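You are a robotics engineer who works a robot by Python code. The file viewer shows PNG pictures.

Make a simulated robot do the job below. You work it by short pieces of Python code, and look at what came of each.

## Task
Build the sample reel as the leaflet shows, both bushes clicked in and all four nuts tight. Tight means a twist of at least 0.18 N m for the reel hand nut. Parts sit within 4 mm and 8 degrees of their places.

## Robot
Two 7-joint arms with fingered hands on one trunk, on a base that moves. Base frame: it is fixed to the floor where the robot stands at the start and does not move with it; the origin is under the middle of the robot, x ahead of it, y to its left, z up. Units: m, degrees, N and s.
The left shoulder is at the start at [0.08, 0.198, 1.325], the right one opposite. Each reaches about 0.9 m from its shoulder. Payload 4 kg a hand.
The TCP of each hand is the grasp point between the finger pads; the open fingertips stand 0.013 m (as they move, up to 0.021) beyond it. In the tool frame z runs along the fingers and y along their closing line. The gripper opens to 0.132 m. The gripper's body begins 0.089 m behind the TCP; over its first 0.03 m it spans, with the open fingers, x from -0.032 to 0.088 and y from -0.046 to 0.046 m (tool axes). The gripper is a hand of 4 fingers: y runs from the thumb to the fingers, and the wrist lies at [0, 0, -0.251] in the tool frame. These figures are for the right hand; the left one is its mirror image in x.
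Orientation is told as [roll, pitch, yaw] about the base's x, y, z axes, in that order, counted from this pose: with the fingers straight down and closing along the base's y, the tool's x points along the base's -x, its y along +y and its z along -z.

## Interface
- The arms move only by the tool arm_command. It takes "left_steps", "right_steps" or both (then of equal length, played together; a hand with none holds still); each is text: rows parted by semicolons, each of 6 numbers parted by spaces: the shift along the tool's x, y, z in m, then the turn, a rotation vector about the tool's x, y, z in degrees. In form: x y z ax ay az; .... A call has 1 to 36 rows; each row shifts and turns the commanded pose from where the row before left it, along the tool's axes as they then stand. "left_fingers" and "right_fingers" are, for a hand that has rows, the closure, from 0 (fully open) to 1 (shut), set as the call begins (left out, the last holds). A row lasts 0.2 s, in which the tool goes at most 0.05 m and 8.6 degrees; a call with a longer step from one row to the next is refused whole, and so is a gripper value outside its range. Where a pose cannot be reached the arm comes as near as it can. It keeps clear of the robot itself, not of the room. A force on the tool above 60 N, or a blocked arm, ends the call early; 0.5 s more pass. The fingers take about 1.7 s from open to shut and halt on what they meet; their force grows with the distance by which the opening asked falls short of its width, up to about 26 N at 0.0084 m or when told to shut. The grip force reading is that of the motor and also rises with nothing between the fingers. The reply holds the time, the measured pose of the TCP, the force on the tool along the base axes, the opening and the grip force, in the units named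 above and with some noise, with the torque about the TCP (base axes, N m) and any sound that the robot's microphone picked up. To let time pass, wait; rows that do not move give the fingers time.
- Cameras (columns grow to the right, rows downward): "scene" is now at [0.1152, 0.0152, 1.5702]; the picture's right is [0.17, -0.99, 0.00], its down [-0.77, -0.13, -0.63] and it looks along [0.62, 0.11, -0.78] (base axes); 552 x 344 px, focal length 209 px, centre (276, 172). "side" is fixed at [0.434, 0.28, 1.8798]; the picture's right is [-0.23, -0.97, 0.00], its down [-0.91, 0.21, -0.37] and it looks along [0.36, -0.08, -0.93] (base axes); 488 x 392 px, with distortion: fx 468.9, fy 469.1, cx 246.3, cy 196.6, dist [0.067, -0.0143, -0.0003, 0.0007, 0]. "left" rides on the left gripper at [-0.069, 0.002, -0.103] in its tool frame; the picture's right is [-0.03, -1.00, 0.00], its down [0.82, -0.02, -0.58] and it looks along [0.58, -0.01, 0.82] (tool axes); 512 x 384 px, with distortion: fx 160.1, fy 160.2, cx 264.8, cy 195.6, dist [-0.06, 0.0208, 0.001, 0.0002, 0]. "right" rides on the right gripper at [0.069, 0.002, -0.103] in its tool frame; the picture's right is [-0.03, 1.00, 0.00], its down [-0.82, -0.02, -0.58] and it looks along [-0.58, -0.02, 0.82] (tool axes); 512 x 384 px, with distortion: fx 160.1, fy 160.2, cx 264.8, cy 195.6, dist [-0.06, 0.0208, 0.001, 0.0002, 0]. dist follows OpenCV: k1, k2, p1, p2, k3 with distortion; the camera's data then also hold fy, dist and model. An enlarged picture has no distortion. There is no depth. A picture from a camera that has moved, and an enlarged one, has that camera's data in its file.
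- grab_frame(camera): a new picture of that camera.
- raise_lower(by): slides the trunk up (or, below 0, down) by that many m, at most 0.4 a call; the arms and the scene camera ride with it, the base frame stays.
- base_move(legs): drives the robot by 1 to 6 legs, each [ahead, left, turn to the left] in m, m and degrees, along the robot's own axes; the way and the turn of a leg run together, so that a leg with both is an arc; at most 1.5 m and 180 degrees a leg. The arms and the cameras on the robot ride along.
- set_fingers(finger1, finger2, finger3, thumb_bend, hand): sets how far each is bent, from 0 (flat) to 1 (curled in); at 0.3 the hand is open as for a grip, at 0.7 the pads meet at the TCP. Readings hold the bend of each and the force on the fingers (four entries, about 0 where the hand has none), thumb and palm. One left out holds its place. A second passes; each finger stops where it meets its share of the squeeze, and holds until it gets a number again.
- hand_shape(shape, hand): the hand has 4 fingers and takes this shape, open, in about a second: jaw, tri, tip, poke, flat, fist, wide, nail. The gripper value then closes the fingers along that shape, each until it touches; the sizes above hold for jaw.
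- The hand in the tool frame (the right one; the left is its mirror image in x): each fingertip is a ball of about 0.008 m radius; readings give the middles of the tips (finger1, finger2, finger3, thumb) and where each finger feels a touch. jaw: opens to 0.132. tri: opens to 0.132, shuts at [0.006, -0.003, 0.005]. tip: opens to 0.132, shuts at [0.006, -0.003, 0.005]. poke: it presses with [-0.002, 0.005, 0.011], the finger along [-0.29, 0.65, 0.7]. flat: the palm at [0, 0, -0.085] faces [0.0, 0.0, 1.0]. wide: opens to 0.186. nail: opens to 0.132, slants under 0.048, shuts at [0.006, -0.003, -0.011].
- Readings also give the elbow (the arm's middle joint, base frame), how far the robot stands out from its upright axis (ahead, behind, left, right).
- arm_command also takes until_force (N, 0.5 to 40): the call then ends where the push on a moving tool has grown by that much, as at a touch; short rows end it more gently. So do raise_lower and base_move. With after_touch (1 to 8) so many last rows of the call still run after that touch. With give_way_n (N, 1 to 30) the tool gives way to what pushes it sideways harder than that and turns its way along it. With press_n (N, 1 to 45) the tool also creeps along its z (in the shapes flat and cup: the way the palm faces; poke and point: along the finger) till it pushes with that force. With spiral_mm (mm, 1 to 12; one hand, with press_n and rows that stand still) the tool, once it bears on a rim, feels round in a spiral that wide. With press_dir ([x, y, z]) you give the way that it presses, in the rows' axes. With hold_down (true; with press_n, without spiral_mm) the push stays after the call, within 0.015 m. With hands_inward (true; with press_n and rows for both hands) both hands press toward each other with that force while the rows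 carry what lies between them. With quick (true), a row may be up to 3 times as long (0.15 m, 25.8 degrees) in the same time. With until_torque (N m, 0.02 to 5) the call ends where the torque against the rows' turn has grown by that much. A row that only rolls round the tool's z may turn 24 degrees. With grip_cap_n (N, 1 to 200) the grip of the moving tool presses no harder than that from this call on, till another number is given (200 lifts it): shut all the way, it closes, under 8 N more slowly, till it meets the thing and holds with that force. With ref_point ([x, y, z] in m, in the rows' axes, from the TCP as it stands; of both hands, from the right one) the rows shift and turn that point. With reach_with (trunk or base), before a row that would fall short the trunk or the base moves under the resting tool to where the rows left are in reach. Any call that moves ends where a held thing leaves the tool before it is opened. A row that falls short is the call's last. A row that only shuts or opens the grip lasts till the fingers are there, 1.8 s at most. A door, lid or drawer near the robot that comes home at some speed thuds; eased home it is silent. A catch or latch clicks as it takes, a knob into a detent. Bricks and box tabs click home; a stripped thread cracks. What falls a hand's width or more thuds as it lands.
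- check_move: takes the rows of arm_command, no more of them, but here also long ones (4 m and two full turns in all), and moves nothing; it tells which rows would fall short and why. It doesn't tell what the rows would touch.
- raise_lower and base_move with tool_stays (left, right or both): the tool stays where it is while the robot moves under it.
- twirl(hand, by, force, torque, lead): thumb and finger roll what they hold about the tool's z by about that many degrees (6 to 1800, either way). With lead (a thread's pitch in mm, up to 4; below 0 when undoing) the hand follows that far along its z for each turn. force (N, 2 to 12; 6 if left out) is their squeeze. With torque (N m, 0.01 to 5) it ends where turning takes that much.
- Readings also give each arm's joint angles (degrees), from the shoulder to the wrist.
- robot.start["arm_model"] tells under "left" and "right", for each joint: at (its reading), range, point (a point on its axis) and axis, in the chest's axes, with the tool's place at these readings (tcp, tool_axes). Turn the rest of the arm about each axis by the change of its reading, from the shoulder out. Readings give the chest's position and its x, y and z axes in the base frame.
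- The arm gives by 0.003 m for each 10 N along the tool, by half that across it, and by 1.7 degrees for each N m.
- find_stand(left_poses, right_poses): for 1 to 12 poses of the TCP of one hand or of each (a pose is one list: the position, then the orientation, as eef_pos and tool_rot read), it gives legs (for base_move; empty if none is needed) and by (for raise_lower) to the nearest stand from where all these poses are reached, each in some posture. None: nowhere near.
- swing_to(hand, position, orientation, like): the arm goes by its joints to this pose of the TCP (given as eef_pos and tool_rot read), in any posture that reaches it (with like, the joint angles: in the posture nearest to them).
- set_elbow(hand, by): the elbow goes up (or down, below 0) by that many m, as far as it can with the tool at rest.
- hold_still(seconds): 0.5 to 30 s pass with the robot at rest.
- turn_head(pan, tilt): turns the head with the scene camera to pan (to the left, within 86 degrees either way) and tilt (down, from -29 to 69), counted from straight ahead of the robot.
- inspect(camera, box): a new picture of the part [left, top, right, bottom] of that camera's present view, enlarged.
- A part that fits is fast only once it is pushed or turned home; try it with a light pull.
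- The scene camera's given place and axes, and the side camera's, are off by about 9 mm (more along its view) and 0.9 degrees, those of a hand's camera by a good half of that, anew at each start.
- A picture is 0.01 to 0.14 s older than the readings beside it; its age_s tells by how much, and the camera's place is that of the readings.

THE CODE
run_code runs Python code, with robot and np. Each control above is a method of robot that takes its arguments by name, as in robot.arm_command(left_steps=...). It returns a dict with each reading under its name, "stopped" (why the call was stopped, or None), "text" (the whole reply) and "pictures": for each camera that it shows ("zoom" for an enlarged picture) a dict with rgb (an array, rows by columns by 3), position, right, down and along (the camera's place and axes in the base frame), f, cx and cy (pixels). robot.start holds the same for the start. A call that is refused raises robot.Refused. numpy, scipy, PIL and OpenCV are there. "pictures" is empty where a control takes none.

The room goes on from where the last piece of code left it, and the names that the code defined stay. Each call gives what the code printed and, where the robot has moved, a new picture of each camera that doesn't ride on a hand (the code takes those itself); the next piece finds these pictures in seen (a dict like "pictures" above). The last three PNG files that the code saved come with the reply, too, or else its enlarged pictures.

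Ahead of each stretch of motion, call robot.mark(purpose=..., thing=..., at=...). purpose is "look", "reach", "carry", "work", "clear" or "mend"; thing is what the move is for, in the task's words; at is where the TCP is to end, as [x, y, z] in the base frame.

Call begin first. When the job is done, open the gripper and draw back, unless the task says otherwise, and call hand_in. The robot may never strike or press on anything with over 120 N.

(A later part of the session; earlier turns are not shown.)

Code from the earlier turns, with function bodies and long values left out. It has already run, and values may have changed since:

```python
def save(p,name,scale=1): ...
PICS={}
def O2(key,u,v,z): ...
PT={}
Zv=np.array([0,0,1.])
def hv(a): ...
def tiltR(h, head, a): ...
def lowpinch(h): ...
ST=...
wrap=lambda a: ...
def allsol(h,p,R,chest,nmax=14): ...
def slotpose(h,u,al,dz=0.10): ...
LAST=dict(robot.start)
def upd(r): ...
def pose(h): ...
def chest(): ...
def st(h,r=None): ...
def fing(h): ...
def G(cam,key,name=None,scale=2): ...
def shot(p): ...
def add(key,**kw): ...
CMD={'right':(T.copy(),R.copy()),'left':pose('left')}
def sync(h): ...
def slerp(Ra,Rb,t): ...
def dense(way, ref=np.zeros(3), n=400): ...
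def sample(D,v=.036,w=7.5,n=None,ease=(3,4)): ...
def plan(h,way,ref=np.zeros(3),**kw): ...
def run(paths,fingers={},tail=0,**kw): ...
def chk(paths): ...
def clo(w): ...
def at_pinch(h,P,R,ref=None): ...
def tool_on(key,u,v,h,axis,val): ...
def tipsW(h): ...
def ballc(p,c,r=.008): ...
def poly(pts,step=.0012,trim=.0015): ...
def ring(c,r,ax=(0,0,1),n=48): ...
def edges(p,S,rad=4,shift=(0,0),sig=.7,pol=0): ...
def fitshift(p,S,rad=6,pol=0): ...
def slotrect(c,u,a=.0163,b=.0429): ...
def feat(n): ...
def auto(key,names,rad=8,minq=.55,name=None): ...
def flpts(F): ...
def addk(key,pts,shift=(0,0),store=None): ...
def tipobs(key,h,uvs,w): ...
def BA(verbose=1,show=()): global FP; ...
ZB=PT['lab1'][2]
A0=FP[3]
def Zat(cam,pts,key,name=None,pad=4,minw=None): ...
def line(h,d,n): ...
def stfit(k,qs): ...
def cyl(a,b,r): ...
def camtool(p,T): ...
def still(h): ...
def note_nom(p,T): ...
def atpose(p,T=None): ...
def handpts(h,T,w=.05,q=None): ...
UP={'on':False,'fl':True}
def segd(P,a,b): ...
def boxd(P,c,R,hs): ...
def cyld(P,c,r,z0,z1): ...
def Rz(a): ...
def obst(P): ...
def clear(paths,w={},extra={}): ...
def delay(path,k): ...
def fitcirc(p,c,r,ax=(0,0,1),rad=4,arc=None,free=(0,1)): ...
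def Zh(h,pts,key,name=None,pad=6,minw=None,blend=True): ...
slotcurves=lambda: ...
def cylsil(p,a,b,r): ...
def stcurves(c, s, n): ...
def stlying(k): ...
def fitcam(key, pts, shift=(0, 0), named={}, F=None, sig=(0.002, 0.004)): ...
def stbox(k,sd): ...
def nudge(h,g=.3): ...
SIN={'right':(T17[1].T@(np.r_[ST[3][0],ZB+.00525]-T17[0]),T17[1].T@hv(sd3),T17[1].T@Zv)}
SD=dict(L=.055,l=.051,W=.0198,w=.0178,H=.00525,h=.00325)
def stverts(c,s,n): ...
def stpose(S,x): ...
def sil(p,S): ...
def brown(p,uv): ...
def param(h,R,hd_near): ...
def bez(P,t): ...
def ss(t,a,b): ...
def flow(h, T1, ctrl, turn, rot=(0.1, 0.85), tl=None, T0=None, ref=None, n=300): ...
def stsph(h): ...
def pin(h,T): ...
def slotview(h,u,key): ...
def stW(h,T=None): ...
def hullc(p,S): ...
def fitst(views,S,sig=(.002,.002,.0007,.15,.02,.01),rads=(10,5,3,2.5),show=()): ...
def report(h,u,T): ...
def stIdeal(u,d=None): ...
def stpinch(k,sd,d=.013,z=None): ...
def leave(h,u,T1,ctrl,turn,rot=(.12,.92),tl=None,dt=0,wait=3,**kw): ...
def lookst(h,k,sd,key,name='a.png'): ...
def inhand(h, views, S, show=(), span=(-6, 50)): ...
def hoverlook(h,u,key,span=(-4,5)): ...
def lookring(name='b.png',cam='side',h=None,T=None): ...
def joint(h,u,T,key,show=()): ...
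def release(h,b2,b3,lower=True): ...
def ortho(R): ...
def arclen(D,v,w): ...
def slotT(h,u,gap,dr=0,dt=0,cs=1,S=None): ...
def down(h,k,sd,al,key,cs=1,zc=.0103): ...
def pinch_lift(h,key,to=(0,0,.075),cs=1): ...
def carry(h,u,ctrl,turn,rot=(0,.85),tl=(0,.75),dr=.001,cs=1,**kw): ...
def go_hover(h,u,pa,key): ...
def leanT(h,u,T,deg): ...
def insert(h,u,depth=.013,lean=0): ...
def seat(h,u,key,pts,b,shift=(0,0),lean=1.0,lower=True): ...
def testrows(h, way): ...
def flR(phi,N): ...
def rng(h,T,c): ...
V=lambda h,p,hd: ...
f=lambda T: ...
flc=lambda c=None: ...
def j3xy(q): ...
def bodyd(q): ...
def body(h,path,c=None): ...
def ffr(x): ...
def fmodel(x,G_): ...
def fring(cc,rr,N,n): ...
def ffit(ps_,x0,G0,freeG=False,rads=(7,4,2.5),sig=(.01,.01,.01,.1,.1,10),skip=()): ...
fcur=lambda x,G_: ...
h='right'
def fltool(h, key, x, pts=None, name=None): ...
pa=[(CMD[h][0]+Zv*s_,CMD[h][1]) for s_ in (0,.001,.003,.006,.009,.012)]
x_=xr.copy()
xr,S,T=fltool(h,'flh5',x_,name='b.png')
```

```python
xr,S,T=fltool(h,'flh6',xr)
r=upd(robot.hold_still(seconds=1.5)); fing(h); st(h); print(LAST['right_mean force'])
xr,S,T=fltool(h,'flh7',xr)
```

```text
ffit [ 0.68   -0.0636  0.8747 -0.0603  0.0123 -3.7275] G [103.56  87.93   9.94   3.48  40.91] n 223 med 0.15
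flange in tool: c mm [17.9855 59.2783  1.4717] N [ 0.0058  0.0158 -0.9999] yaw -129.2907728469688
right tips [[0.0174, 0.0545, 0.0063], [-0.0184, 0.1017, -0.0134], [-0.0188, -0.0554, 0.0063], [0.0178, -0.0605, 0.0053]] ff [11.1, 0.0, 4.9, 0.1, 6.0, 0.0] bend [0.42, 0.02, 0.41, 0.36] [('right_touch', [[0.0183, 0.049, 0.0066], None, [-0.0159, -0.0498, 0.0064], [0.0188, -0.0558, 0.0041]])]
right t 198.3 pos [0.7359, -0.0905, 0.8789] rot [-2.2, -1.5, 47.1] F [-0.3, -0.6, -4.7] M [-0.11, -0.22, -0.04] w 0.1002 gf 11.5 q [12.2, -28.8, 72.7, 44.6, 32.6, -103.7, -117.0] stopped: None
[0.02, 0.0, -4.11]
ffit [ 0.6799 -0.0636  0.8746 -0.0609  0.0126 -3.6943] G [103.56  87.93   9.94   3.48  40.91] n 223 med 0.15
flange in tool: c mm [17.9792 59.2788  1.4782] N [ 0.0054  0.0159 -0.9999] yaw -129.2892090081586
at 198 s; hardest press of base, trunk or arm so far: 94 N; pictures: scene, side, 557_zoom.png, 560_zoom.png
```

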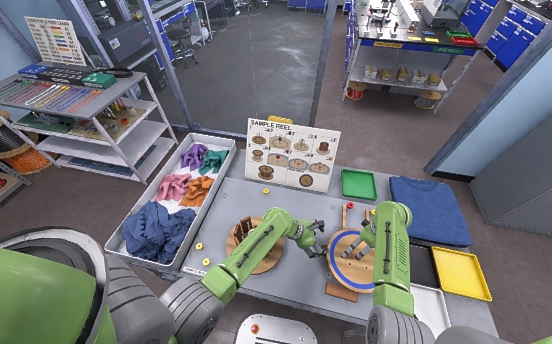

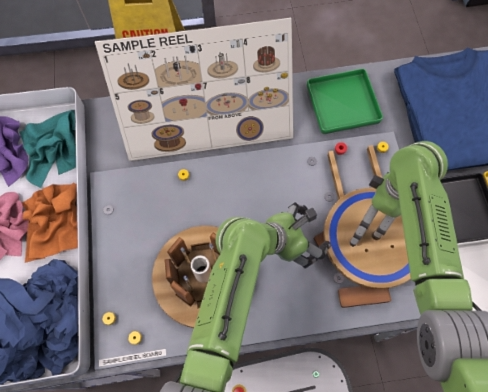

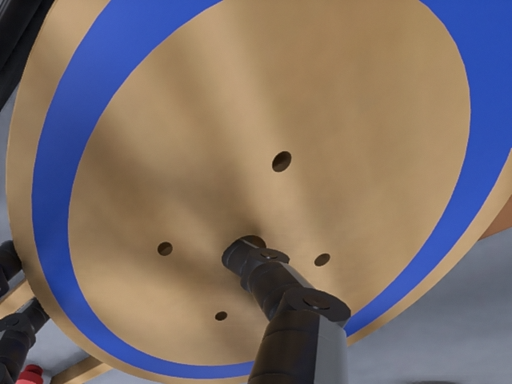

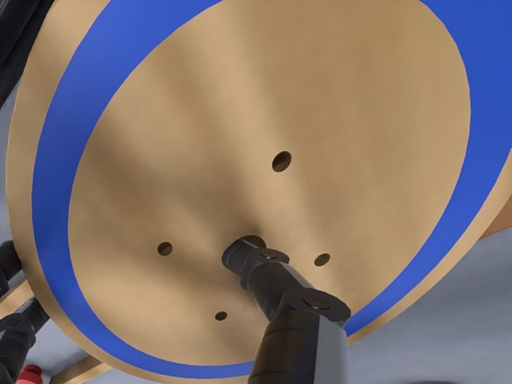

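```python
k0='s_now'
for uv in ((790,140),(855,338),(800,265),(850,360),(760,240)):
    print(uv,O2(k0,*uv,.85),O2(k0,*uv,.88))
p=G('right','rr')
for uv in ((155,237),(238,232),(50,472)): print(uv,O2('rr',*uv,.85),O2('rr',*uv,.87))
def levelT(h,S,c,yaw):
    # tool pose that puts the held flange level at c with that yaw
    ct,Nt,at=S; Rw=np.array([hv(yaw),hv(yaw+90),Zv]).T; Rt=np.array([at,np.cross(Nt,at),Nt]).T; R=Rw@Rt.T
    return (np.array(c)-R@ct,ortho(R))
SF=S; Tq=levelT(h,SF,[.838,-.135,.890],-3.9); print(rng(h,Tq,chest()))
```

```text
(790, 140) [ 1.1103 -0.2652  0.85  ] [ 1.0907 -0.2494  0.88  ]
(855, 338) [ 0.8193 -0.2463  0.85  ] [ 0.808 -0.231  0.88 ]
(800, 265) [ 0.9292 -0.2162  0.85  ] [ 0.9148 -0.2018  0.88  ]
(850, 360) [ 0.7931 -0.2303  0.85  ] [ 0.7827 -0.2154  0.88  ]
(760, 240) [ 0.9746 -0.1797  0.85  ] [ 0.9588 -0.1663  0.88  ]
(155, 237) [ 0.8085 -0.2288  0.85  ] [ 0.7888 -0.2148  0.87  ]
(238, 232) [ 0.7816 -0.2056  0.85  ] [ 0.7661 -0.1952  0.87  ]
(50, 472) [ 1.0495 -0.2491  0.85  ] [ 0.9928 -0.232   0.87  ]
j1=16 j2[33,51] m54 d0.620
at 198 s; hardest press of base, trunk or arm so far: 94 N; pictures: none, as the robot has not moved
```

```python
Tq=levelT(h,SF,[.84,-.126,.900],-3.9)
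P0=CMD[h][0]; D=[(bez([P0,P0+[0.01,0,.028],Tq[0]+[-.06,.02,.0],Tq[0]],t_),slerp(CMD[h][1],Tq[1],ss(t_,0,.6))) for t_ in np.linspace(0,1,200)]
pa=sample(D,v=.02,w=5,ease=(4,4)); print(len(pa)); t=testrows(h,pa); print(t)
if t.startswith('every'):
    robot.mark(purpose='carry',thing='upper flange',at=pa[-1][0].tolist())
    r=run({h:pa}); fing(h); nudge(h)
    xr,SF,T=fltool(h,'flh8',np.r_[.84,-.126,.9,0,0,-3.9],name='b.png')
    ps=Zat('side',np.array([[.54,-.08,.84],[.54,.07,.84],[.83,.07,.84],[.83,-.08,.84]]),'s78','a.png')
```

```text
14
every row is in reach
right t 201.9 pos [0.8966, -0.1524, 0.9009] rot [1.0, 0.3, 46.6] F [0.3, -0.2, -4.5] M [-0.1, -0.21, -0.02] w 0.1001 gf 11.4 q [14.8, 31.6, 34.0, 15.3, 30.1, -98.1, -121.7] stopped: None
   err mm [1.0589 1.0665 0.4614] deg [ 0.069   0.058  -0.2164] rows 13
TEXT: ["right joints allow a turn about the tool's z of: [290.0, -50.0]", 'hardest press of base, trunk or arm so far: 94 N', 'stops so far: 3']
right tips [[0.0174, 0.0545, 0.0063], [-0.0184, 0.1017, -0.0134], [-0.0188, -0.0554, 0.0063], [0.0178, -0.0605, 0.0053]] ff [11.3, 0.0, 4.8, 0.1, 6.1, 0.0] bend [0.42, 0.02, 0.41, 0.36] [('right_touch', [[0.0177, 0.0484, 0.0056], None, [-0.0161, -0.0503, 0.006], [0.018, -0.0557, 0.0051]])]
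ffit [ 0.841  -0.1252  0.8999 -0.0033  0.0026 -4.0191] G [103.56  87.93   9.94   3.48  40.91] n 218 med 0.13
flange in tool: c mm [18.0289 59.2165  2.075 ] N [ 0.0057  0.0204 -0.9998] yaw -129.32716347562646
at 202 s; hardest press of base, trunk or arm so far: 94 N; pictures: scene, side, b.png, a.png
```

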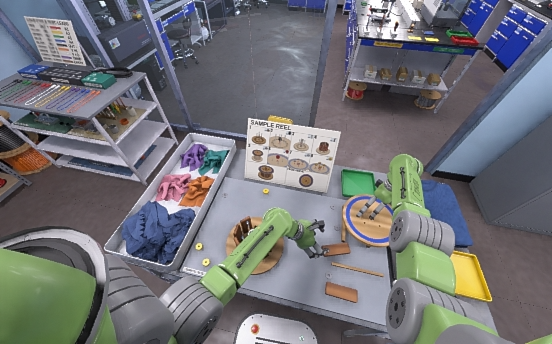

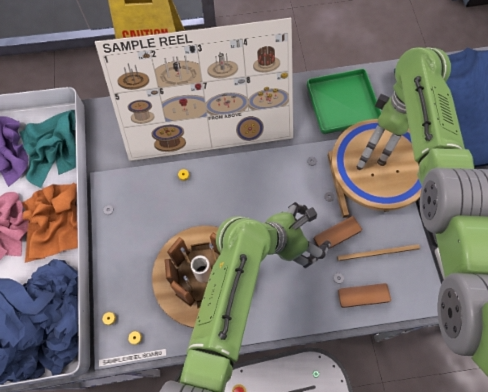

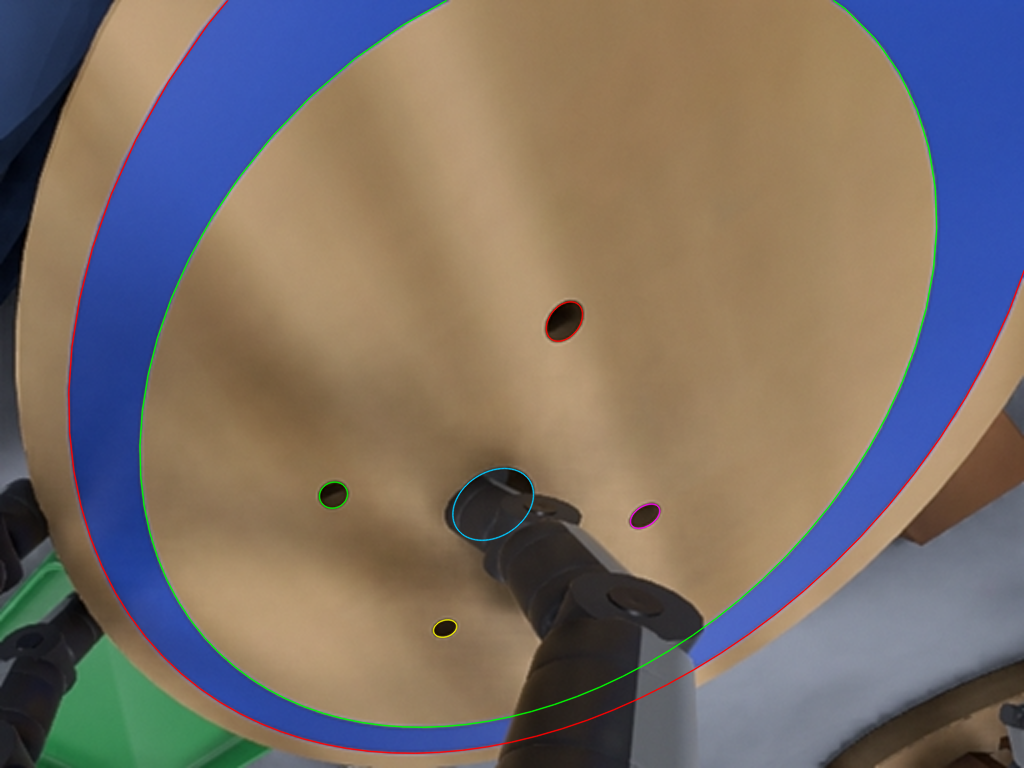

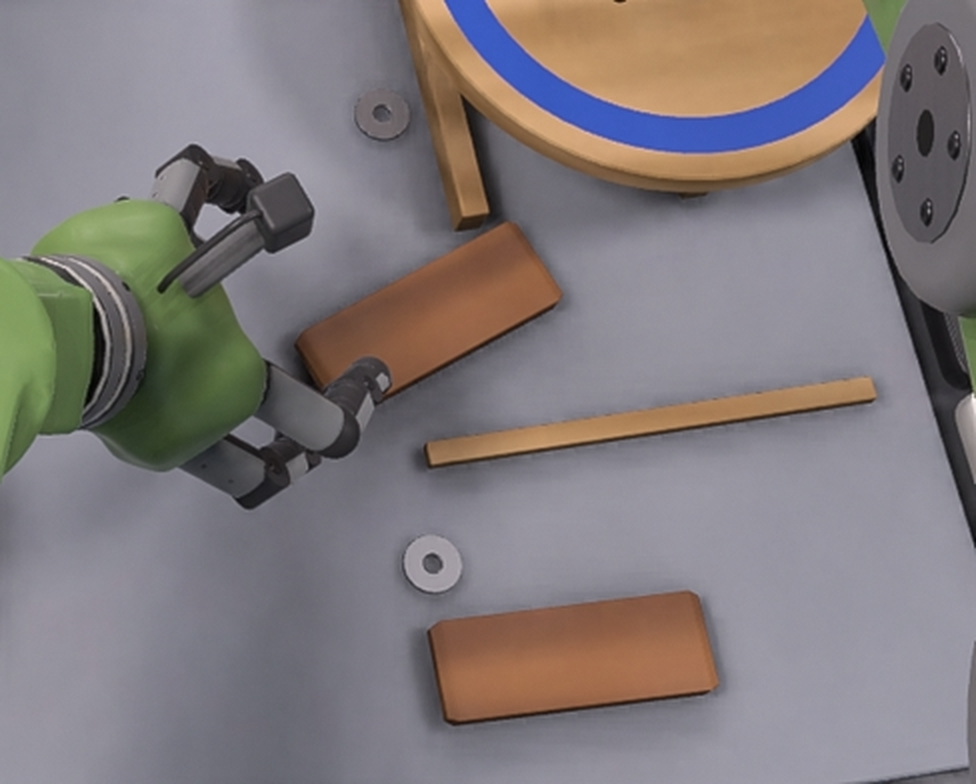

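```python
UP['fl']=False
for k_,cs_ in ((8,[(297,340),(512,222),(563,295),(345,415)]),(7,[(430,625),(695,592),(718,688),(448,722)])):
    Q=np.array([O2('s78',*c_,ZB+.009) for c_ in cs_]); d=Q[1]+Q[2]-Q[0]-Q[3]; ST[k_]=(tuple(Q.mean(0)[:2]),np.degrees(np.arctan2(d[1],d[0])))
    S2=fitst([PICS['s78']],(np.r_[ST[k_][0],ZB+SD['H']],hv(ST[k_][1]),Zv),sig=(.003,.003,.0005,.003,.03,.003)); ST[k_]=(tuple(S2[0][:2]),np.degrees(np.arctan2(S2[1][1],S2[1][0]))); print(ST[k_])
for n_,uv in (('w4',(433,563)),('w3',(382,114))): PT[n_]=O2('s78',*uv,.8345); print(n_,PT[n_])
print('bar',O2('s78',430,455,.845),O2('s78',872,388,.845))
h='left'; sd=ST[8][1]
p=lookst(h,8,sd,'s8pre','a.png'); sd=ST[8][1]
for al in (40,44,48):
    T_=at_pinch(h,stpinch(8,sd,.014,ZB+.0103),tiltR(h,sd,al)); pa=plan(h,[(T_[0]+[0,0,.015],T_[1]),T_],v=.011,ease=(2,3)); clear({h:pa},{h:.055})
    T2=slotpose(h,A0+180,al+2,.108); so=[s for s in allsol(h,*T2,chest(),nmax=30) if s[5]<0]; print(al,'176',np.round(so[0]),np.round(so[-1]),[round(bodyd(s)*1e3) for s in (so[0],so[-1])])
```

```text
fit shift s,t,n mm [-0.037   1.2018 -0.0156] pitch,yaw,roll deg [ 0.0065 -0.7421  0.0025] pts [93] rms 0.69
((np.float64(0.7124798934419359), np.float64(0.006729615571844814)), np.float64(-74.40162874341496))
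fit shift s,t,n mm [0.3188 0.2769 0.0062] pitch,yaw,roll deg [ 0.0101 -0.1897 -0.006 ] pts [112] rms 0.47
((np.float64(0.563769995877695), np.float64(-0.008571257332642131)), np.float64(-95.71515496223834))
w4 [0.613  0.0338 0.8345]
w3 [ 0.8071 -0.0015  0.8345]
bar [0.6542 0.0246 0.845 ] [ 0.6417 -0.1615  0.845 ]
fit shift s,t,n mm [ 0.1212 -2.2224  2.3273] pitch,yaw,roll deg [2.2513 0.133  0.0169] pts [264] rms 0.49
((np.float64(0.7104160201754472), np.float64(0.006224467251636641)), np.float64(-74.2681999692449))
left wrist range [ 50. -64.  41.] [ 55. -52.  45.] end [-33. -27.  76.  22.  51. -52.  42.]
clear mm {('l', 'board'): (1, 11, 0)} rows 11
40 176 [-37. -63.  19. 125. -22. -51. -26.] [-37. -45. -12. 142. -20. -54. -27.] [127, 109]
left wrist range [ 55. -64.  26.] [ 61. -45.  41.] end [-32. -28.  85.   6.  61. -45.  26.]
clear mm {('l', 'board'): (1, 10, 0), ('l', 'rods'): (46, 10, 32), ('l', 'staves'): (38, 10, 32)} rows 10
44 176 [-32. -58.  14. 130. -11. -56. -36.] [-32. -46.  -8. 143.  -9. -59. -37.] [112, 101]
left wrist range [ 55. -64.  18.] [ 69. -44.  41.] end [-30. -30.  84.   8.  69. -44.  18.]
clear mm {('l', 'board'): (1, 10, 0), ('l', 'rods'): (29, 10, 32), ('l', 'staves'): (22, 10, 32)} rows 10
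48 176 [-27. -60.  19. 130.  -2. -61. -43.] [-27. -44.  -8. 144.   0. -67. -43.] [104, 90]
at 202 s; hardest press of base, trunk or arm so far: 94 N; pictures: a.png
```

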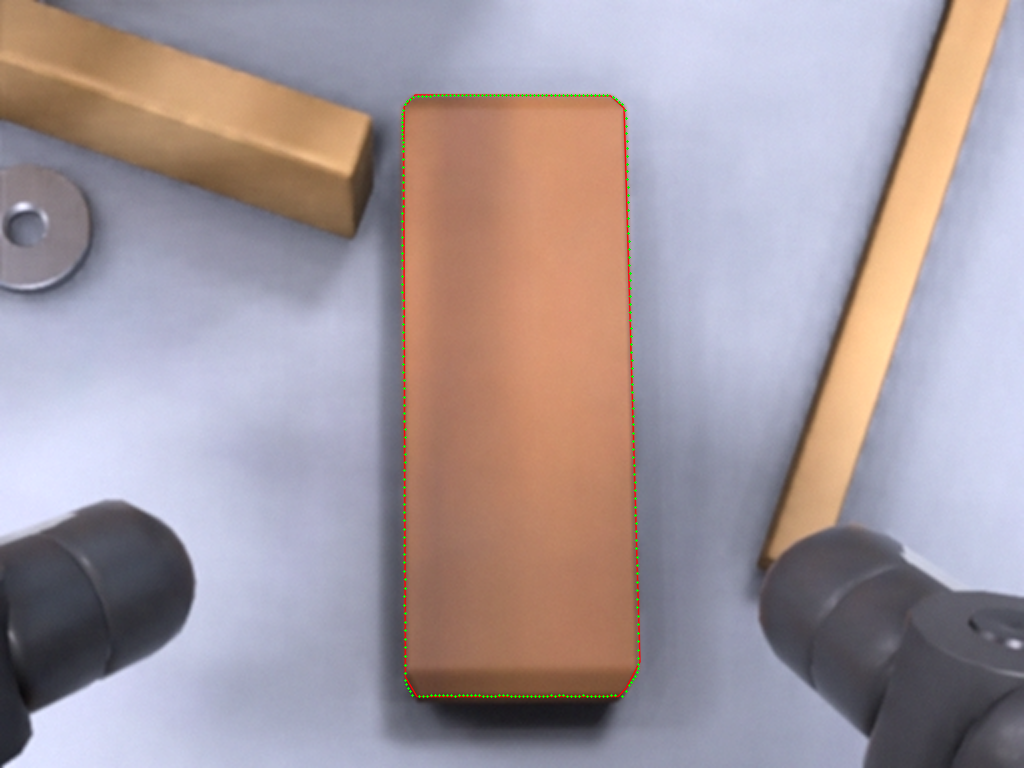

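```python
S8=(np.r_[ST[8][0],ZB+SD['H']],hv(ST[8][1]),Zv)
pl=PICS['s8pre']; pc=Zat('scene',stverts(*S8),'s8c',pad=6); ps=Zat('side',stverts(*S8),'s8s',pad=8)
S2=fitst([pl,pc,ps],S8,sig=(.004,.004,.004,.1,.03,.1),show=['a.png','b.png','c.png']); print(S2)
print(pose('left')[0],CMD['left'][0],pl['T'][0])
p=Zat('left',[S8[0]-hv(ST[8][1])*.055+d for d in ([.03,0,0],[-.03,0,0],[0,.02,0],[0,-.02,0])],'s8e'); save({'rgb':np.clip(p['rgb']*1.5,0,255)},'a.png',2)
```

```text
fit shift s,t,n mm [-0.6184  0.3265  6.4232] pitch,yaw,roll deg [2.8791 0.3363 1.3285] pts [220, 119, 183] rms 0.99
(array([0.7108, 0.0073, 0.8419]), array([ 0.277 , -0.9596, -0.0502]), array([-0.0085, -0.0547,  0.9985]))
[0.7031 0.0836 0.9165] [0.7027 0.0844 0.9161] [0.7032 0.084  0.9162]
at 202 s; hardest press of base, trunk or arm so far: 94 N; pictures: b.png, c.png, a.png
```

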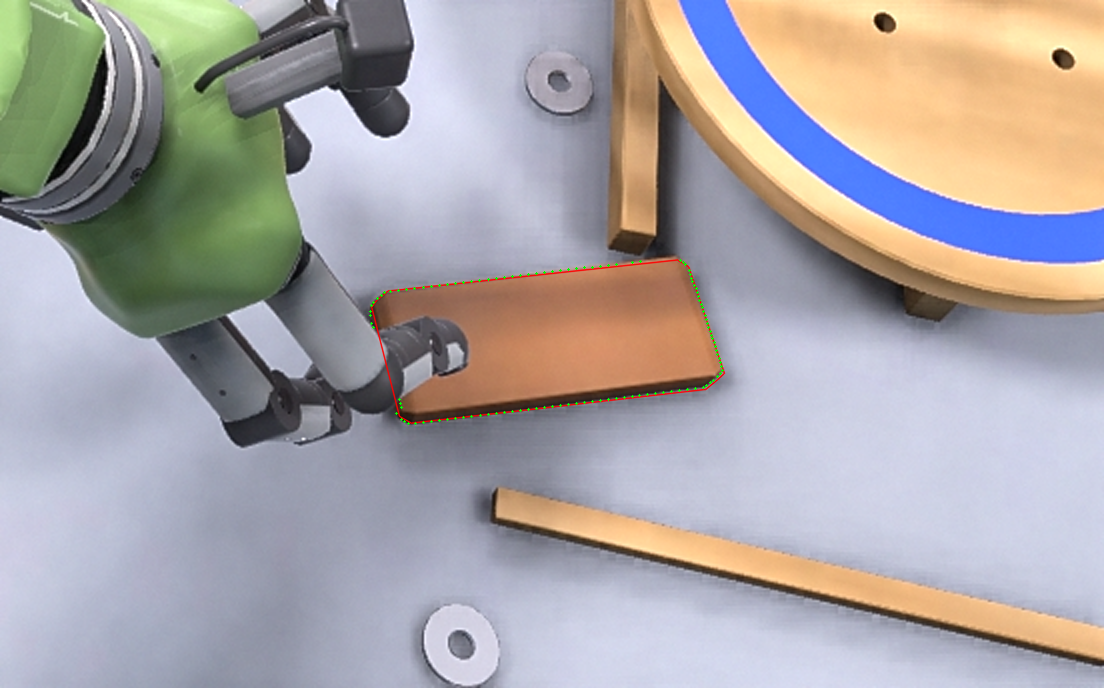

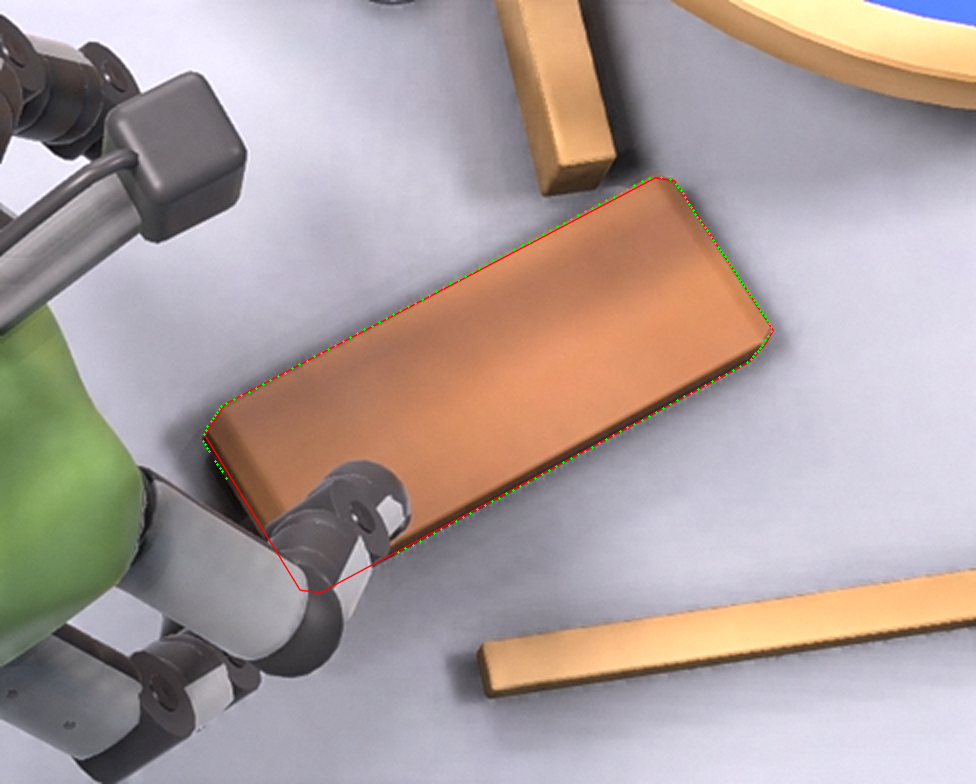

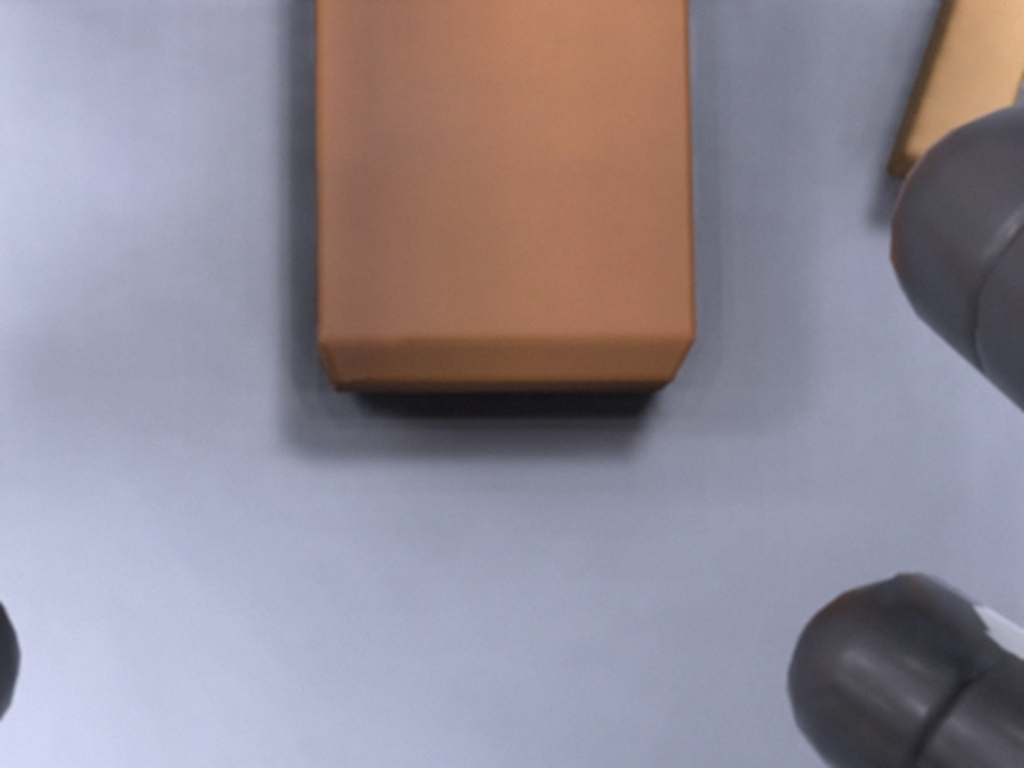

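```python
h='left'; c,s,n=S2; sd=np.degrees(np.arctan2(s[1],s[0])); al=42
T_=at_pinch(h,c-s*.041+n*.002,tiltR(h,sd,al)); pa=plan(h,[(T_[0]+[0,0,.02],T_[1]),T_],v=.012,ease=(2,3)); body(h,pa[::2])
robot.mark(purpose='reach',thing='stave',at=pa[-1][0].tolist())
r=run({h:pa},{h:clo(.054)}); nudge(h)
p=Zh(h,stverts(*S2),'s8d',pad=8); ps=Zat('scene',stverts(*S2),'s8c',pad=6)
S3=fitst([p],S2,sig=(.003,.003,.002,.02,.03,.01),show=['a.png']); T=p['T']
SIN[h]=(T[1].T@(S3[0]-T[0]),T[1].T@S3[1],T[1].T@S3[2]); print(S3,SIN[h]); c,s,n=SIN[h]; print('pinch vs stave',(lowpinch(h)-c)@s,(lowpinch(h)-c)@n)
```

```text
left upper arm margin mm: likely [87. 87. 90. 92. 91. 90.] worst [80. 82. 86. 89. 89. 89.]
left t 204.8 pos [0.7024, 0.0358, 0.8611] rot [0.0, -42.0, -73.6] F [-0.3, -1.0, -0.2] M [0.01, -0.01, 0.03] w 0.0538 gf 0.0 q [-32.9, -30.1, 79.1, 21.4, 52.7, -50.2, 39.6] stopped: None
   err mm [ 0.149  -1.0473 -0.5782] deg [-0.     -0.      0.2983] rows 10
TEXT: ["left joints allow a turn about the tool's z of: [230.0, -140.0]", 'hardest press of base, trunk or arm so far: 94 N', 'stops so far: 3']
fit shift s,t,n mm [ 0.2703  0.1148 -4.6836] pitch,yaw,roll deg [-1.2927 -0.3552 -1.4716] pts [280] rms 0.41
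(array([0.7107, 0.0071, 0.8381]), array([ 0.271 , -0.9622, -0.0277]), array([ 0.01  , -0.0259,  0.9996])) (array([-0.0072, -0.0002,  0.0371]), array([-0.7241, -0.0098,  0.6896]), array([-0.6897,  0.0019, -0.7241]))
pinch vs stave -0.04040618074205902 0.005894688966552757
at 205 s; hardest press of base, trunk or arm so far: 94 N; pictures: scene, side, a.png
```

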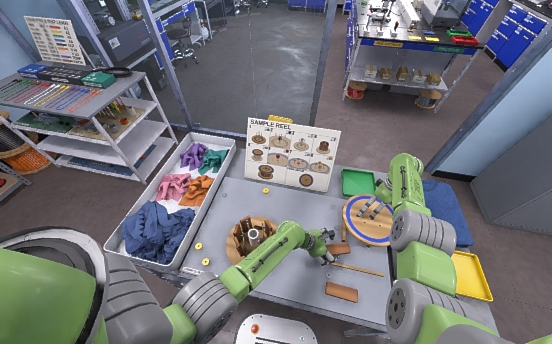

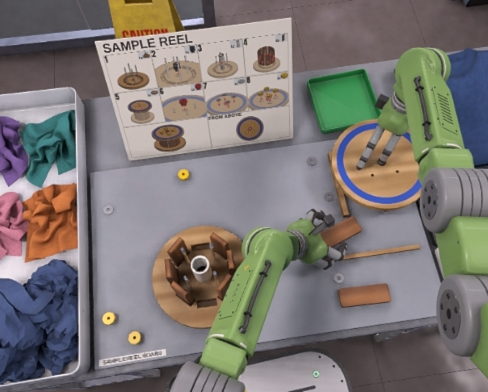

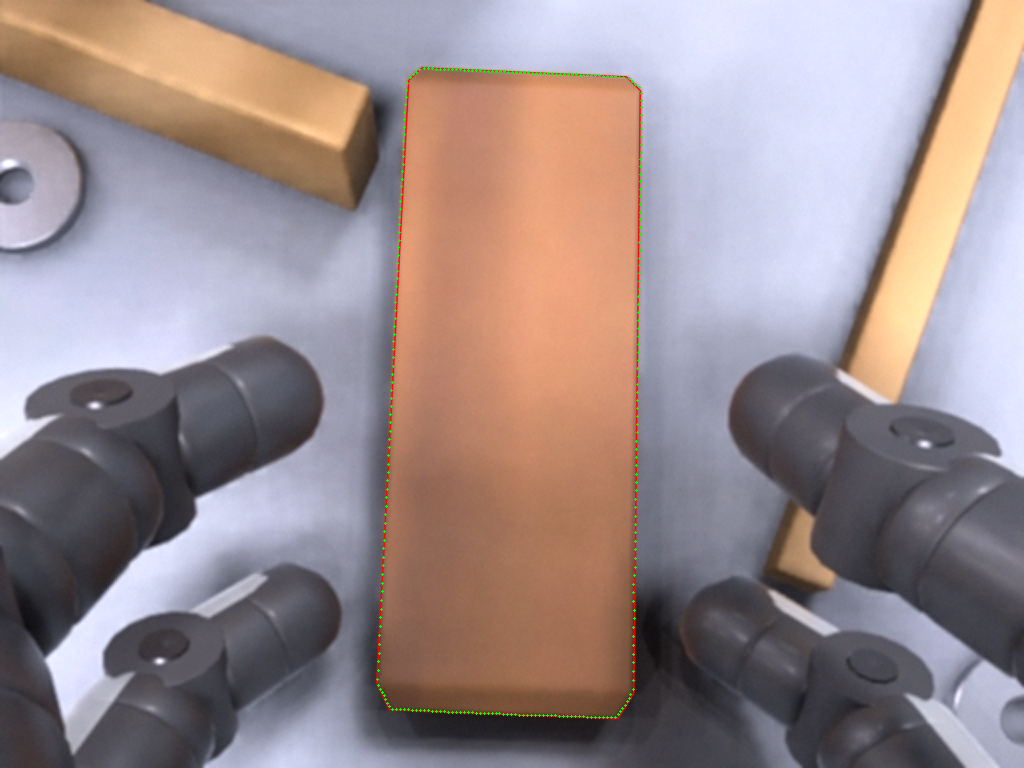

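```python
def pinch_lift(h,key,to=(0,0,.075),cs=1,dz=0):
    c,s,n=SIN[h]; T0=CMD[h]; dy=(c-s*.041)[1]; dy=dy if abs(dy)>.0007 else 0
    d=T0[1][:,1]*dy+Zv*dz; SIN[h]=(c-T0[1].T@d,s,n); pa=[T0,(T0[0]+d,T0[1])]
    robot.mark(purpose='reach',thing='stave',at=pa[-1][0].tolist())
    r=run({h:pa},{h:clo(.026)},tail=8,grip_cap_n=20); fing(h)
    pa=plan(h,[(CMD[h][0]+[0,0,.03],T0[1]),(CMD[h][0]+np.array(to),T0[1])],v=.022,ease=(3,2))
    robot.mark(purpose='carry',thing='stave',at=pa[-1][0].tolist())
    r=run({h:pa}); fing(h); nudge(h)
    V=stverts(*SIN[h]); V=np.vstack([V,stverts(*stpose(SIN[h],np.array([0,0,0,.5,0,0])))]); p=atpose(Zat(h,CMD[h][0]+V@CMD[h][1].T,key,pad=8))
    SIN[h]=inhand(h,[p],SIN[h],['a.png'],span=(-3,40)); print('alpha',np.degrees(np.arcsin(SIN[h][1][2])))
pinch_lift(h,'s8l',to=(-.005,.02,.07),dz=-.0025)
fing('right'); xr,SF,T=fltool('right','flh9',xr)
ps=Zat('side',np.array([[.54,-.08,.84],[.54,.07,.84],[.83,.07,.84],[.83,-.08,.84]]),'s78','b.png')
```

```text
left t 207.1 pos [0.7031, 0.0366, 0.8589] rot [0.0, -42.0, -73.6] F [0.1, 0.1, 2.2] M [-0.03, -0.02, 0.03] w 0.0279 gf 0.0 q [-32.9, -29.8, 78.6, 21.3, 52.8, -50.0, 39.3] stopped: None
   err mm [ 0.8043  0.0669 -0.1047] deg [ 0.     -0.      0.2088] rows 9
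TEXT: ["left joints allow a turn about the tool's z of: [230.0, -140.0]", 'hardest press of base, trunk or arm so far: 94 N', 'stops so far: 3']
left tips [[-0.0172, 0.0215, 0.005], [0.0183, 0.0262, 0.0056], [0.0176, -0.0265, 0.0064], [-0.018, -0.0208, 0.0049]] ff [0.1, 6.6, 7.0, 0.0, 0.0, 0.1] bend [0.62, 0.59, 0.59, 0.62] [('left_touch', [None, [0.0181, 0.0202, 0.0067], [0.0174, -0.0199, 0.0063], None])]
left t 208.8 pos [0.6979, 0.0578, 0.9287] rot [0.0, -42.0, -73.6] F [0.6, 0.5, -0.9] M [-0.01, 0.02, 0.01] w 0.028 gf 0.2 q [-30.3, -44.5, 94.8, 27.8, 52.1, -59.4, 46.2] stopped: None
   err mm [ 0.6043  1.2669 -0.3047] deg [ 0.     -0.      0.2088] rows 6
TEXT: ["left joints allow a turn about the tool's z of: [230.0, -120.0]", 'hardest press of base, trunk or arm so far: 94 N', 'stops so far: 3']
left tips [[-0.0172, 0.0215, 0.005], [0.0171, 0.0244, 0.0055], [0.0177, -0.0248, 0.0063], [-0.018, -0.0208, 0.0049]] ff [0.0, 14.1, 14.0, 0.0, 0.0, 0.0] bend [0.62, 0.59, 0.6, 0.62] [('left_touch', [None, [0.0179, 0.0199, 0.0056], [0.0176, -0.02, 0.0057], None])]
droop (np.float64(0.25), np.float64(3.0))
fit shift s,t,n mm [ 1.0903 -0.6964 -1.3058] pitch,yaw,roll deg [ 0.6977  0.3435 -0.1387] pts [237] rms 0.51
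alpha 47.30131865921399
right tips [[0.0174, 0.0545, 0.0063], [-0.0184, 0.1017, -0.0134], [-0.0188, -0.0554, 0.0063], [0.0178, -0.0605, 0.0053]] ff [11.3, 0.0, 4.8, 0.0, 6.2, 0.1] bend [0.42, 0.02, 0.41, 0.36] [('right_touch', [[0.0183, 0.0488, 0.0059], None, [-0.0167, -0.0498, 0.0056], [0.0181, -0.0552, 0.0053]])]
ffit [ 0.8411 -0.1252  0.8999 -0.003   0.003  -4.023 ] G [103.56  87.93   9.94   3.48  40.91] n 220 med 0.15
flange in tool: c mm [18.0514 59.2032  2.1293] N [ 0.0058  0.0213 -0.9998] yaw -129.325316997502
at 209 s; hardest press of base, trunk or arm so far: 94 N; pictures: scene, side, a.png, b.png
```

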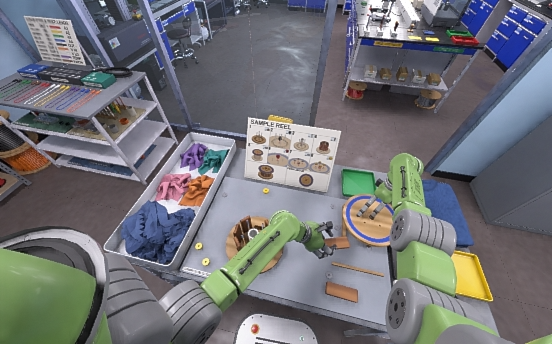

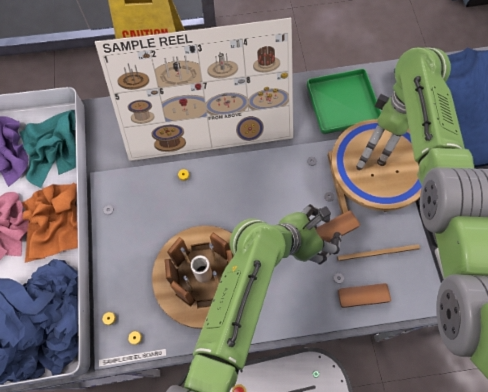

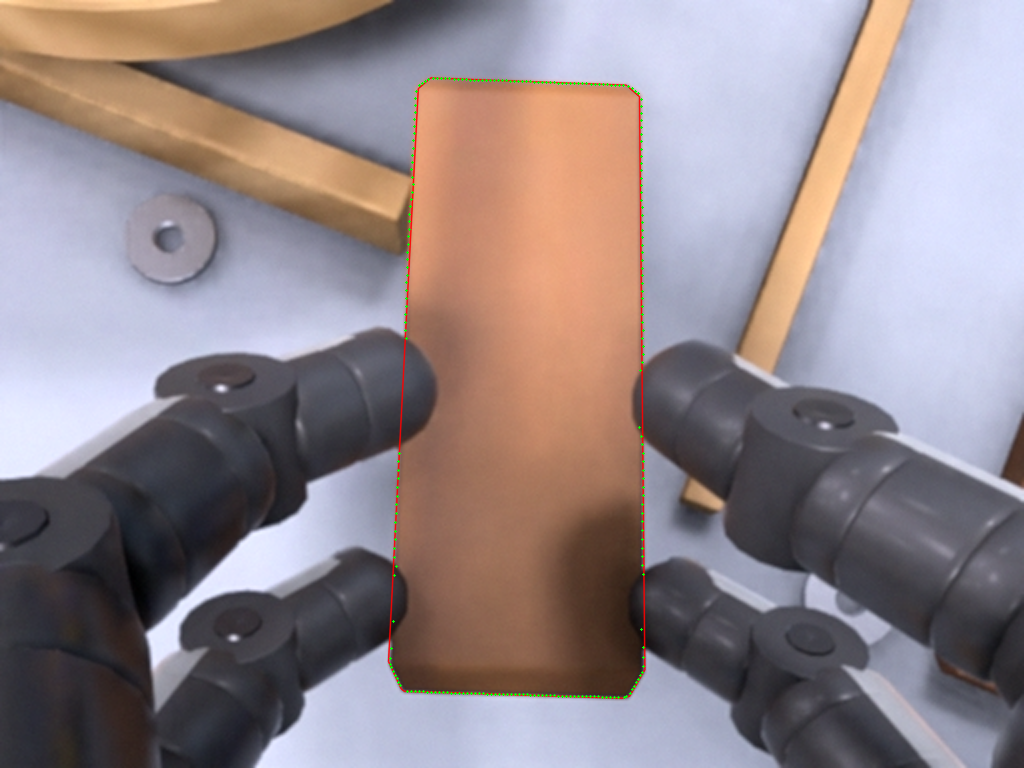

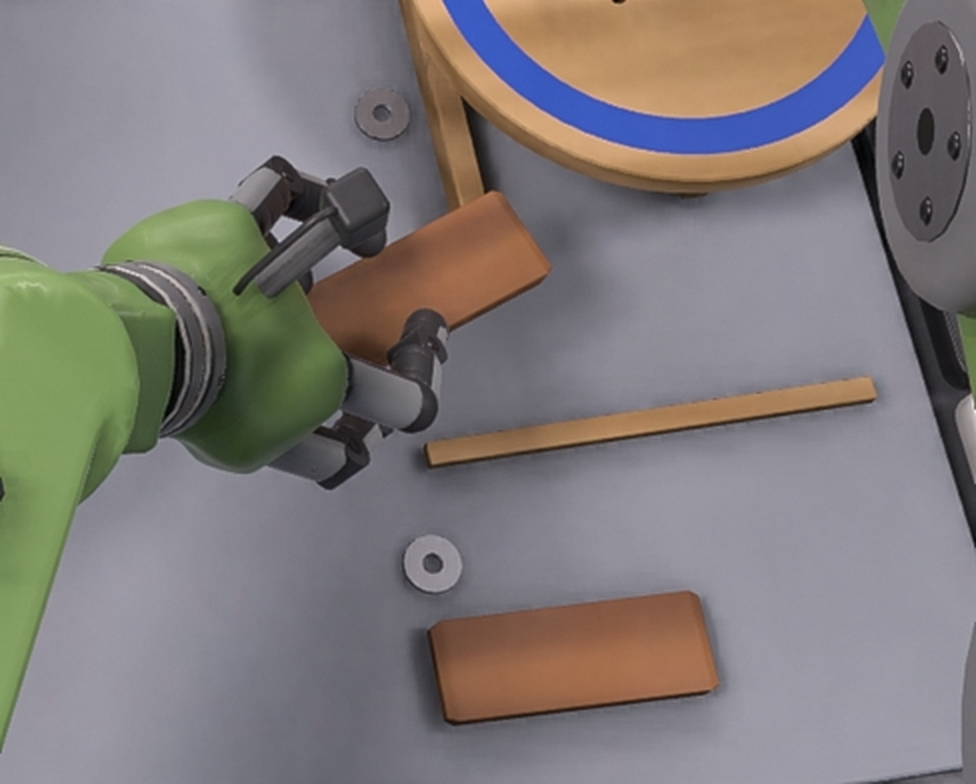

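```python
u=A0+180
def carry2(h,u,ctrl,turn,rot=(0,.85),tl=(0,.75),dr=.004,**kw):
    T1=slotT(h,u,.012,dr); P1=pin(h,T1)
    D=flow(h,T1,[np.array(c) for c in ctrl]+[P1+.05*hv(u)+[0,0,.02],P1+.008*hv(u)+[0,0,.018]],turn,rot=rot,tl=tl)
    pa=sample(D,**{**dict(v=.028,w=7.5,ease=(2.5,4.5)),**kw})
    clear({h:pa},{h:.035},{h:stsph(h)}); body(h,pa); t=testrows(h,pa+[slotT(h,u,-.012)]); print(t); return pa,t.startswith('every row')
def j2s(h,pa):
    print([ (lambda so:(int(so[0][0]),int(min(s[1] for s in so)),int(max(s[1] for s in so))) if so else None)([s for s in allsol(h,*T_,chest(),nmax=30) if s[5]<0]) for T_ in pa[::2]])
pa,ok=carry2(h,u,[[.66,.09,.96],[.60,.15,.97],[.56,.24,.97]],wrap(u+73.6),rot=(0.1,.9),tl=(0,.85)); j2s(h,pa)
```

```text
left wrist range [ -15. -128.  -38.] [ 52. -59.  67.] end [-31. -60.  14. 132.  -8. -59. -38.]
clear mm {('l', 'board'): (27, 24, 48), ('l', 'rods'): (32, 24, 7), ('l', 'base'): (10, 24, 48), ('l', 'staves'): (6, 24, 0)} rows 24
left upper arm margin mm: likely [ 95.  97. 101. 106. 107. 109. 110. 114. 117. 123. 128. 134. 144. 150. 153. 160. 163. 168. 171. 170. 167. 152. 123. 113. 112.] worst [ 86.  86.  87.  89.  89.  90.  91.  93.  95.  97.  99. 103. 107. 113. 112. 109. 118. 122. 131. 141. 147. 141. 113. 101. 100.]
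every row is in reach
[(-29, -43, -7), (-30, -48, 1), (-32, -51, -3), (-33, -51, 4), (-36, -52, -4), (-41, -55, -22), (-46, -63, -27), (-51, -61, -24), (-56, -61, -24), (-60, -63, -31), (-58, -63, -46), (-36, -60, -49), (-31, -63, -46)]
at 209 s; hardest press of base, trunk or arm so far: 94 N; pictures: scene, side
```

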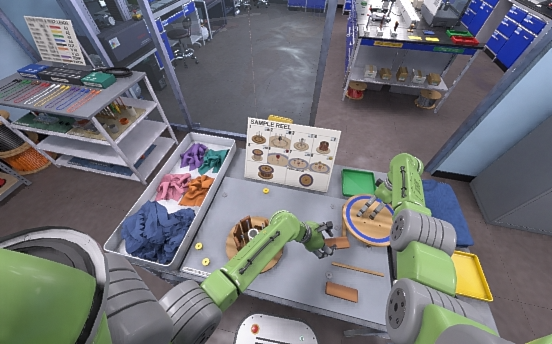

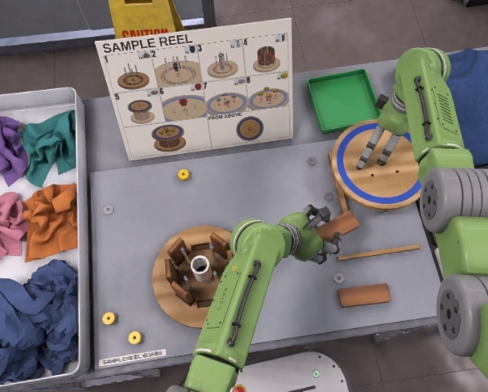

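```python
pa,ok=carry2(h,u,[[.67,.10,.955],[.61,.17,.96],[.555,.25,.965]],wrap(u+73.6),rot=(0,.7),tl=(0.1,.9)); j2s(h,pa)
W=np.array([T_[0]-.25*T_[1][:,2] for T_ in pa]); print(np.round(W[::2],3))
```

```text
left wrist range [ -10. -129.  -38.] [ 66. -59.  47.] end [-31. -60.  14. 132.  -8. -59. -38.]
clear mm {('l', 'board'): (27, 24, 48), ('l', 'rods'): (32, 24, 7), ('l', 'base'): (10, 24, 48), ('l', 'staves'): (6, 24, 0)} rows 24
left upper arm margin mm: likely [ 95.  95.  92.  87.  83.  83.  83.  83.  87.  91.  97. 103. 111. 118. 122. 127. 130. 132. 131. 128. 126. 128. 123. 113. 112.] worst [ 86.  85.  82.  77.  75.  75.  75.  76.  78.  80.  83.  85.  88.  92.  95.  95.  96.  98. 104. 110. 115. 120. 114. 102. 100.]
every row is in reach
[(-29, -43, -7), (-26, -46, 0), (-22, -46, 10), (-22, -46, 6), (-24, -46, -1), (-27, -51, -22), (-31, -58, -30), (-35, -61, -31), (-38, -63, -16), (-39, -63, -36), (-37, -60, -49), (-36, -60, -51), (-31, -63, -46)]
[[0.651 0.218 1.115]
 [0.654 0.235 1.128]
 [0.668 0.256 1.153]
 [0.675 0.254 1.176]
 [0.669 0.245 1.194]
 [0.649 0.234 1.208]
 [0.616 0.23  1.217]
 [0.574 0.236 1.22 ]
 [0.526 0.256 1.217]
 [0.479 0.291 1.204]
 [0.435 0.33  1.175]
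 [0.417 0.346 1.14 ]
 [0.425 0.347 1.132]]
at 209 s; hardest press of base, trunk or arm so far: 94 N; pictures: scene, side
```

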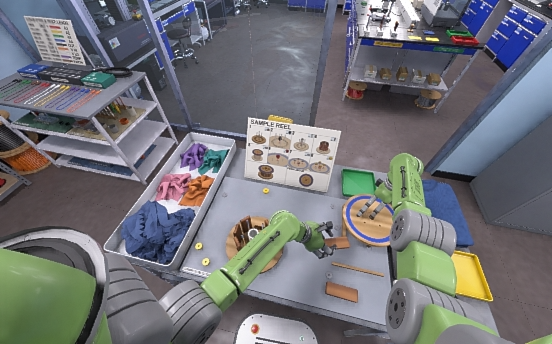

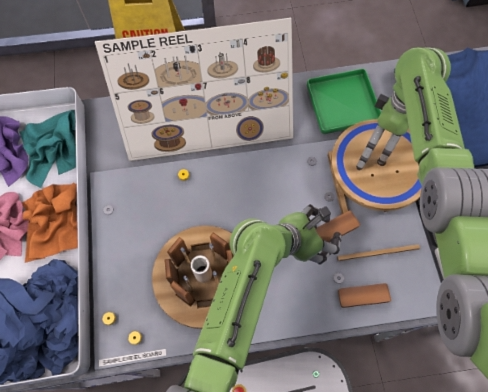

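```python
pa,ok=carry2(h,u,[[.67,.10,.955],[.61,.17,.96],[.56,.25,.965]],wrap(u+73.6),rot=(0,.7),tl=(0.1,.9),w=6.8,v=.025)
if ok: p=go_hover(h,u,pa,'s8h')
```

```text
left wrist range [ -10. -131.  -38.] [ 66. -59.  47.] end [-31. -60.  14. 132.  -8. -59. -38.]
clear mm {('l', 'board'): (27, 26, 48), ('l', 'rods'): (32, 26, 7), ('l', 'base'): (10, 26, 48), ('l', 'staves'): (6, 26, 0)} rows 26
left upper arm margin mm: likely [ 95.  95.  93.  88.  84.  83.  82.  84.  85.  88.  92.  96. 102. 108. 116. 119. 124. 127. 130. 130. 129. 127. 127. 126. 121. 113. 112.] worst [ 86.  85.  82.  78.  76.  75.  75.  76.  77.  79.  81.  83.  85.  88.  91.  93.  94.  95.  96. 100. 104. 112. 116. 116. 111. 101. 100.]
every row is in reach
left t 215.4 pos [0.5938, 0.3338, 0.9482] rot [0.1, 42.8, 176.0] F [0.2, 0.2, -1.2] M [0.0, 0.02, -0.02] w 0.028 gf 0.1 q [-34.7, -64.7, 25.0, 124.8, -11.6, -58.2, -32.4] stopped: None
   err mm [-0.7171  0.0313  0.1457] deg [ 0.1423 -0.1123  0.0418] rows 26
TEXT: ["left joints allow a turn about the tool's z of: [140.0, -200.0]", 'hardest press of base, trunk or arm so far: 94 N', 'stops so far: 3']
left tips [[-0.0172, 0.0215, 0.005], [0.0181, 0.0232, 0.0061], [0.0177, -0.0248, 0.0063], [-0.018, -0.0208, 0.0049]] ff [0.0, 21.7, 21.8, 0.1, 0.1, 0.1] bend [0.62, 0.6, 0.6, 0.62] [('left_touch', [None, [0.0175, 0.0195, 0.0052], [0.0178, -0.0197, 0.0058], None])]
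droop (np.float64(0.1697715902619184), np.float64(-0.5))
fit shift s,t,n mm [ 0.1585 -0.3143 -0.1535] pitch,yaw,roll deg [-0.4333  0.3701 -2.7194] pts [151, 116] rms 0.75
foot r,t,z mm [ 5.0208 -0.1404 11.9996] lean out,side, twist deg [-0.8636 -0.2668  2.7733]
alpha 46.3786574884704
at 215 s; hardest press of base, trunk or arm so far: 94 N; pictures: scene, side, a.png, b.png
```

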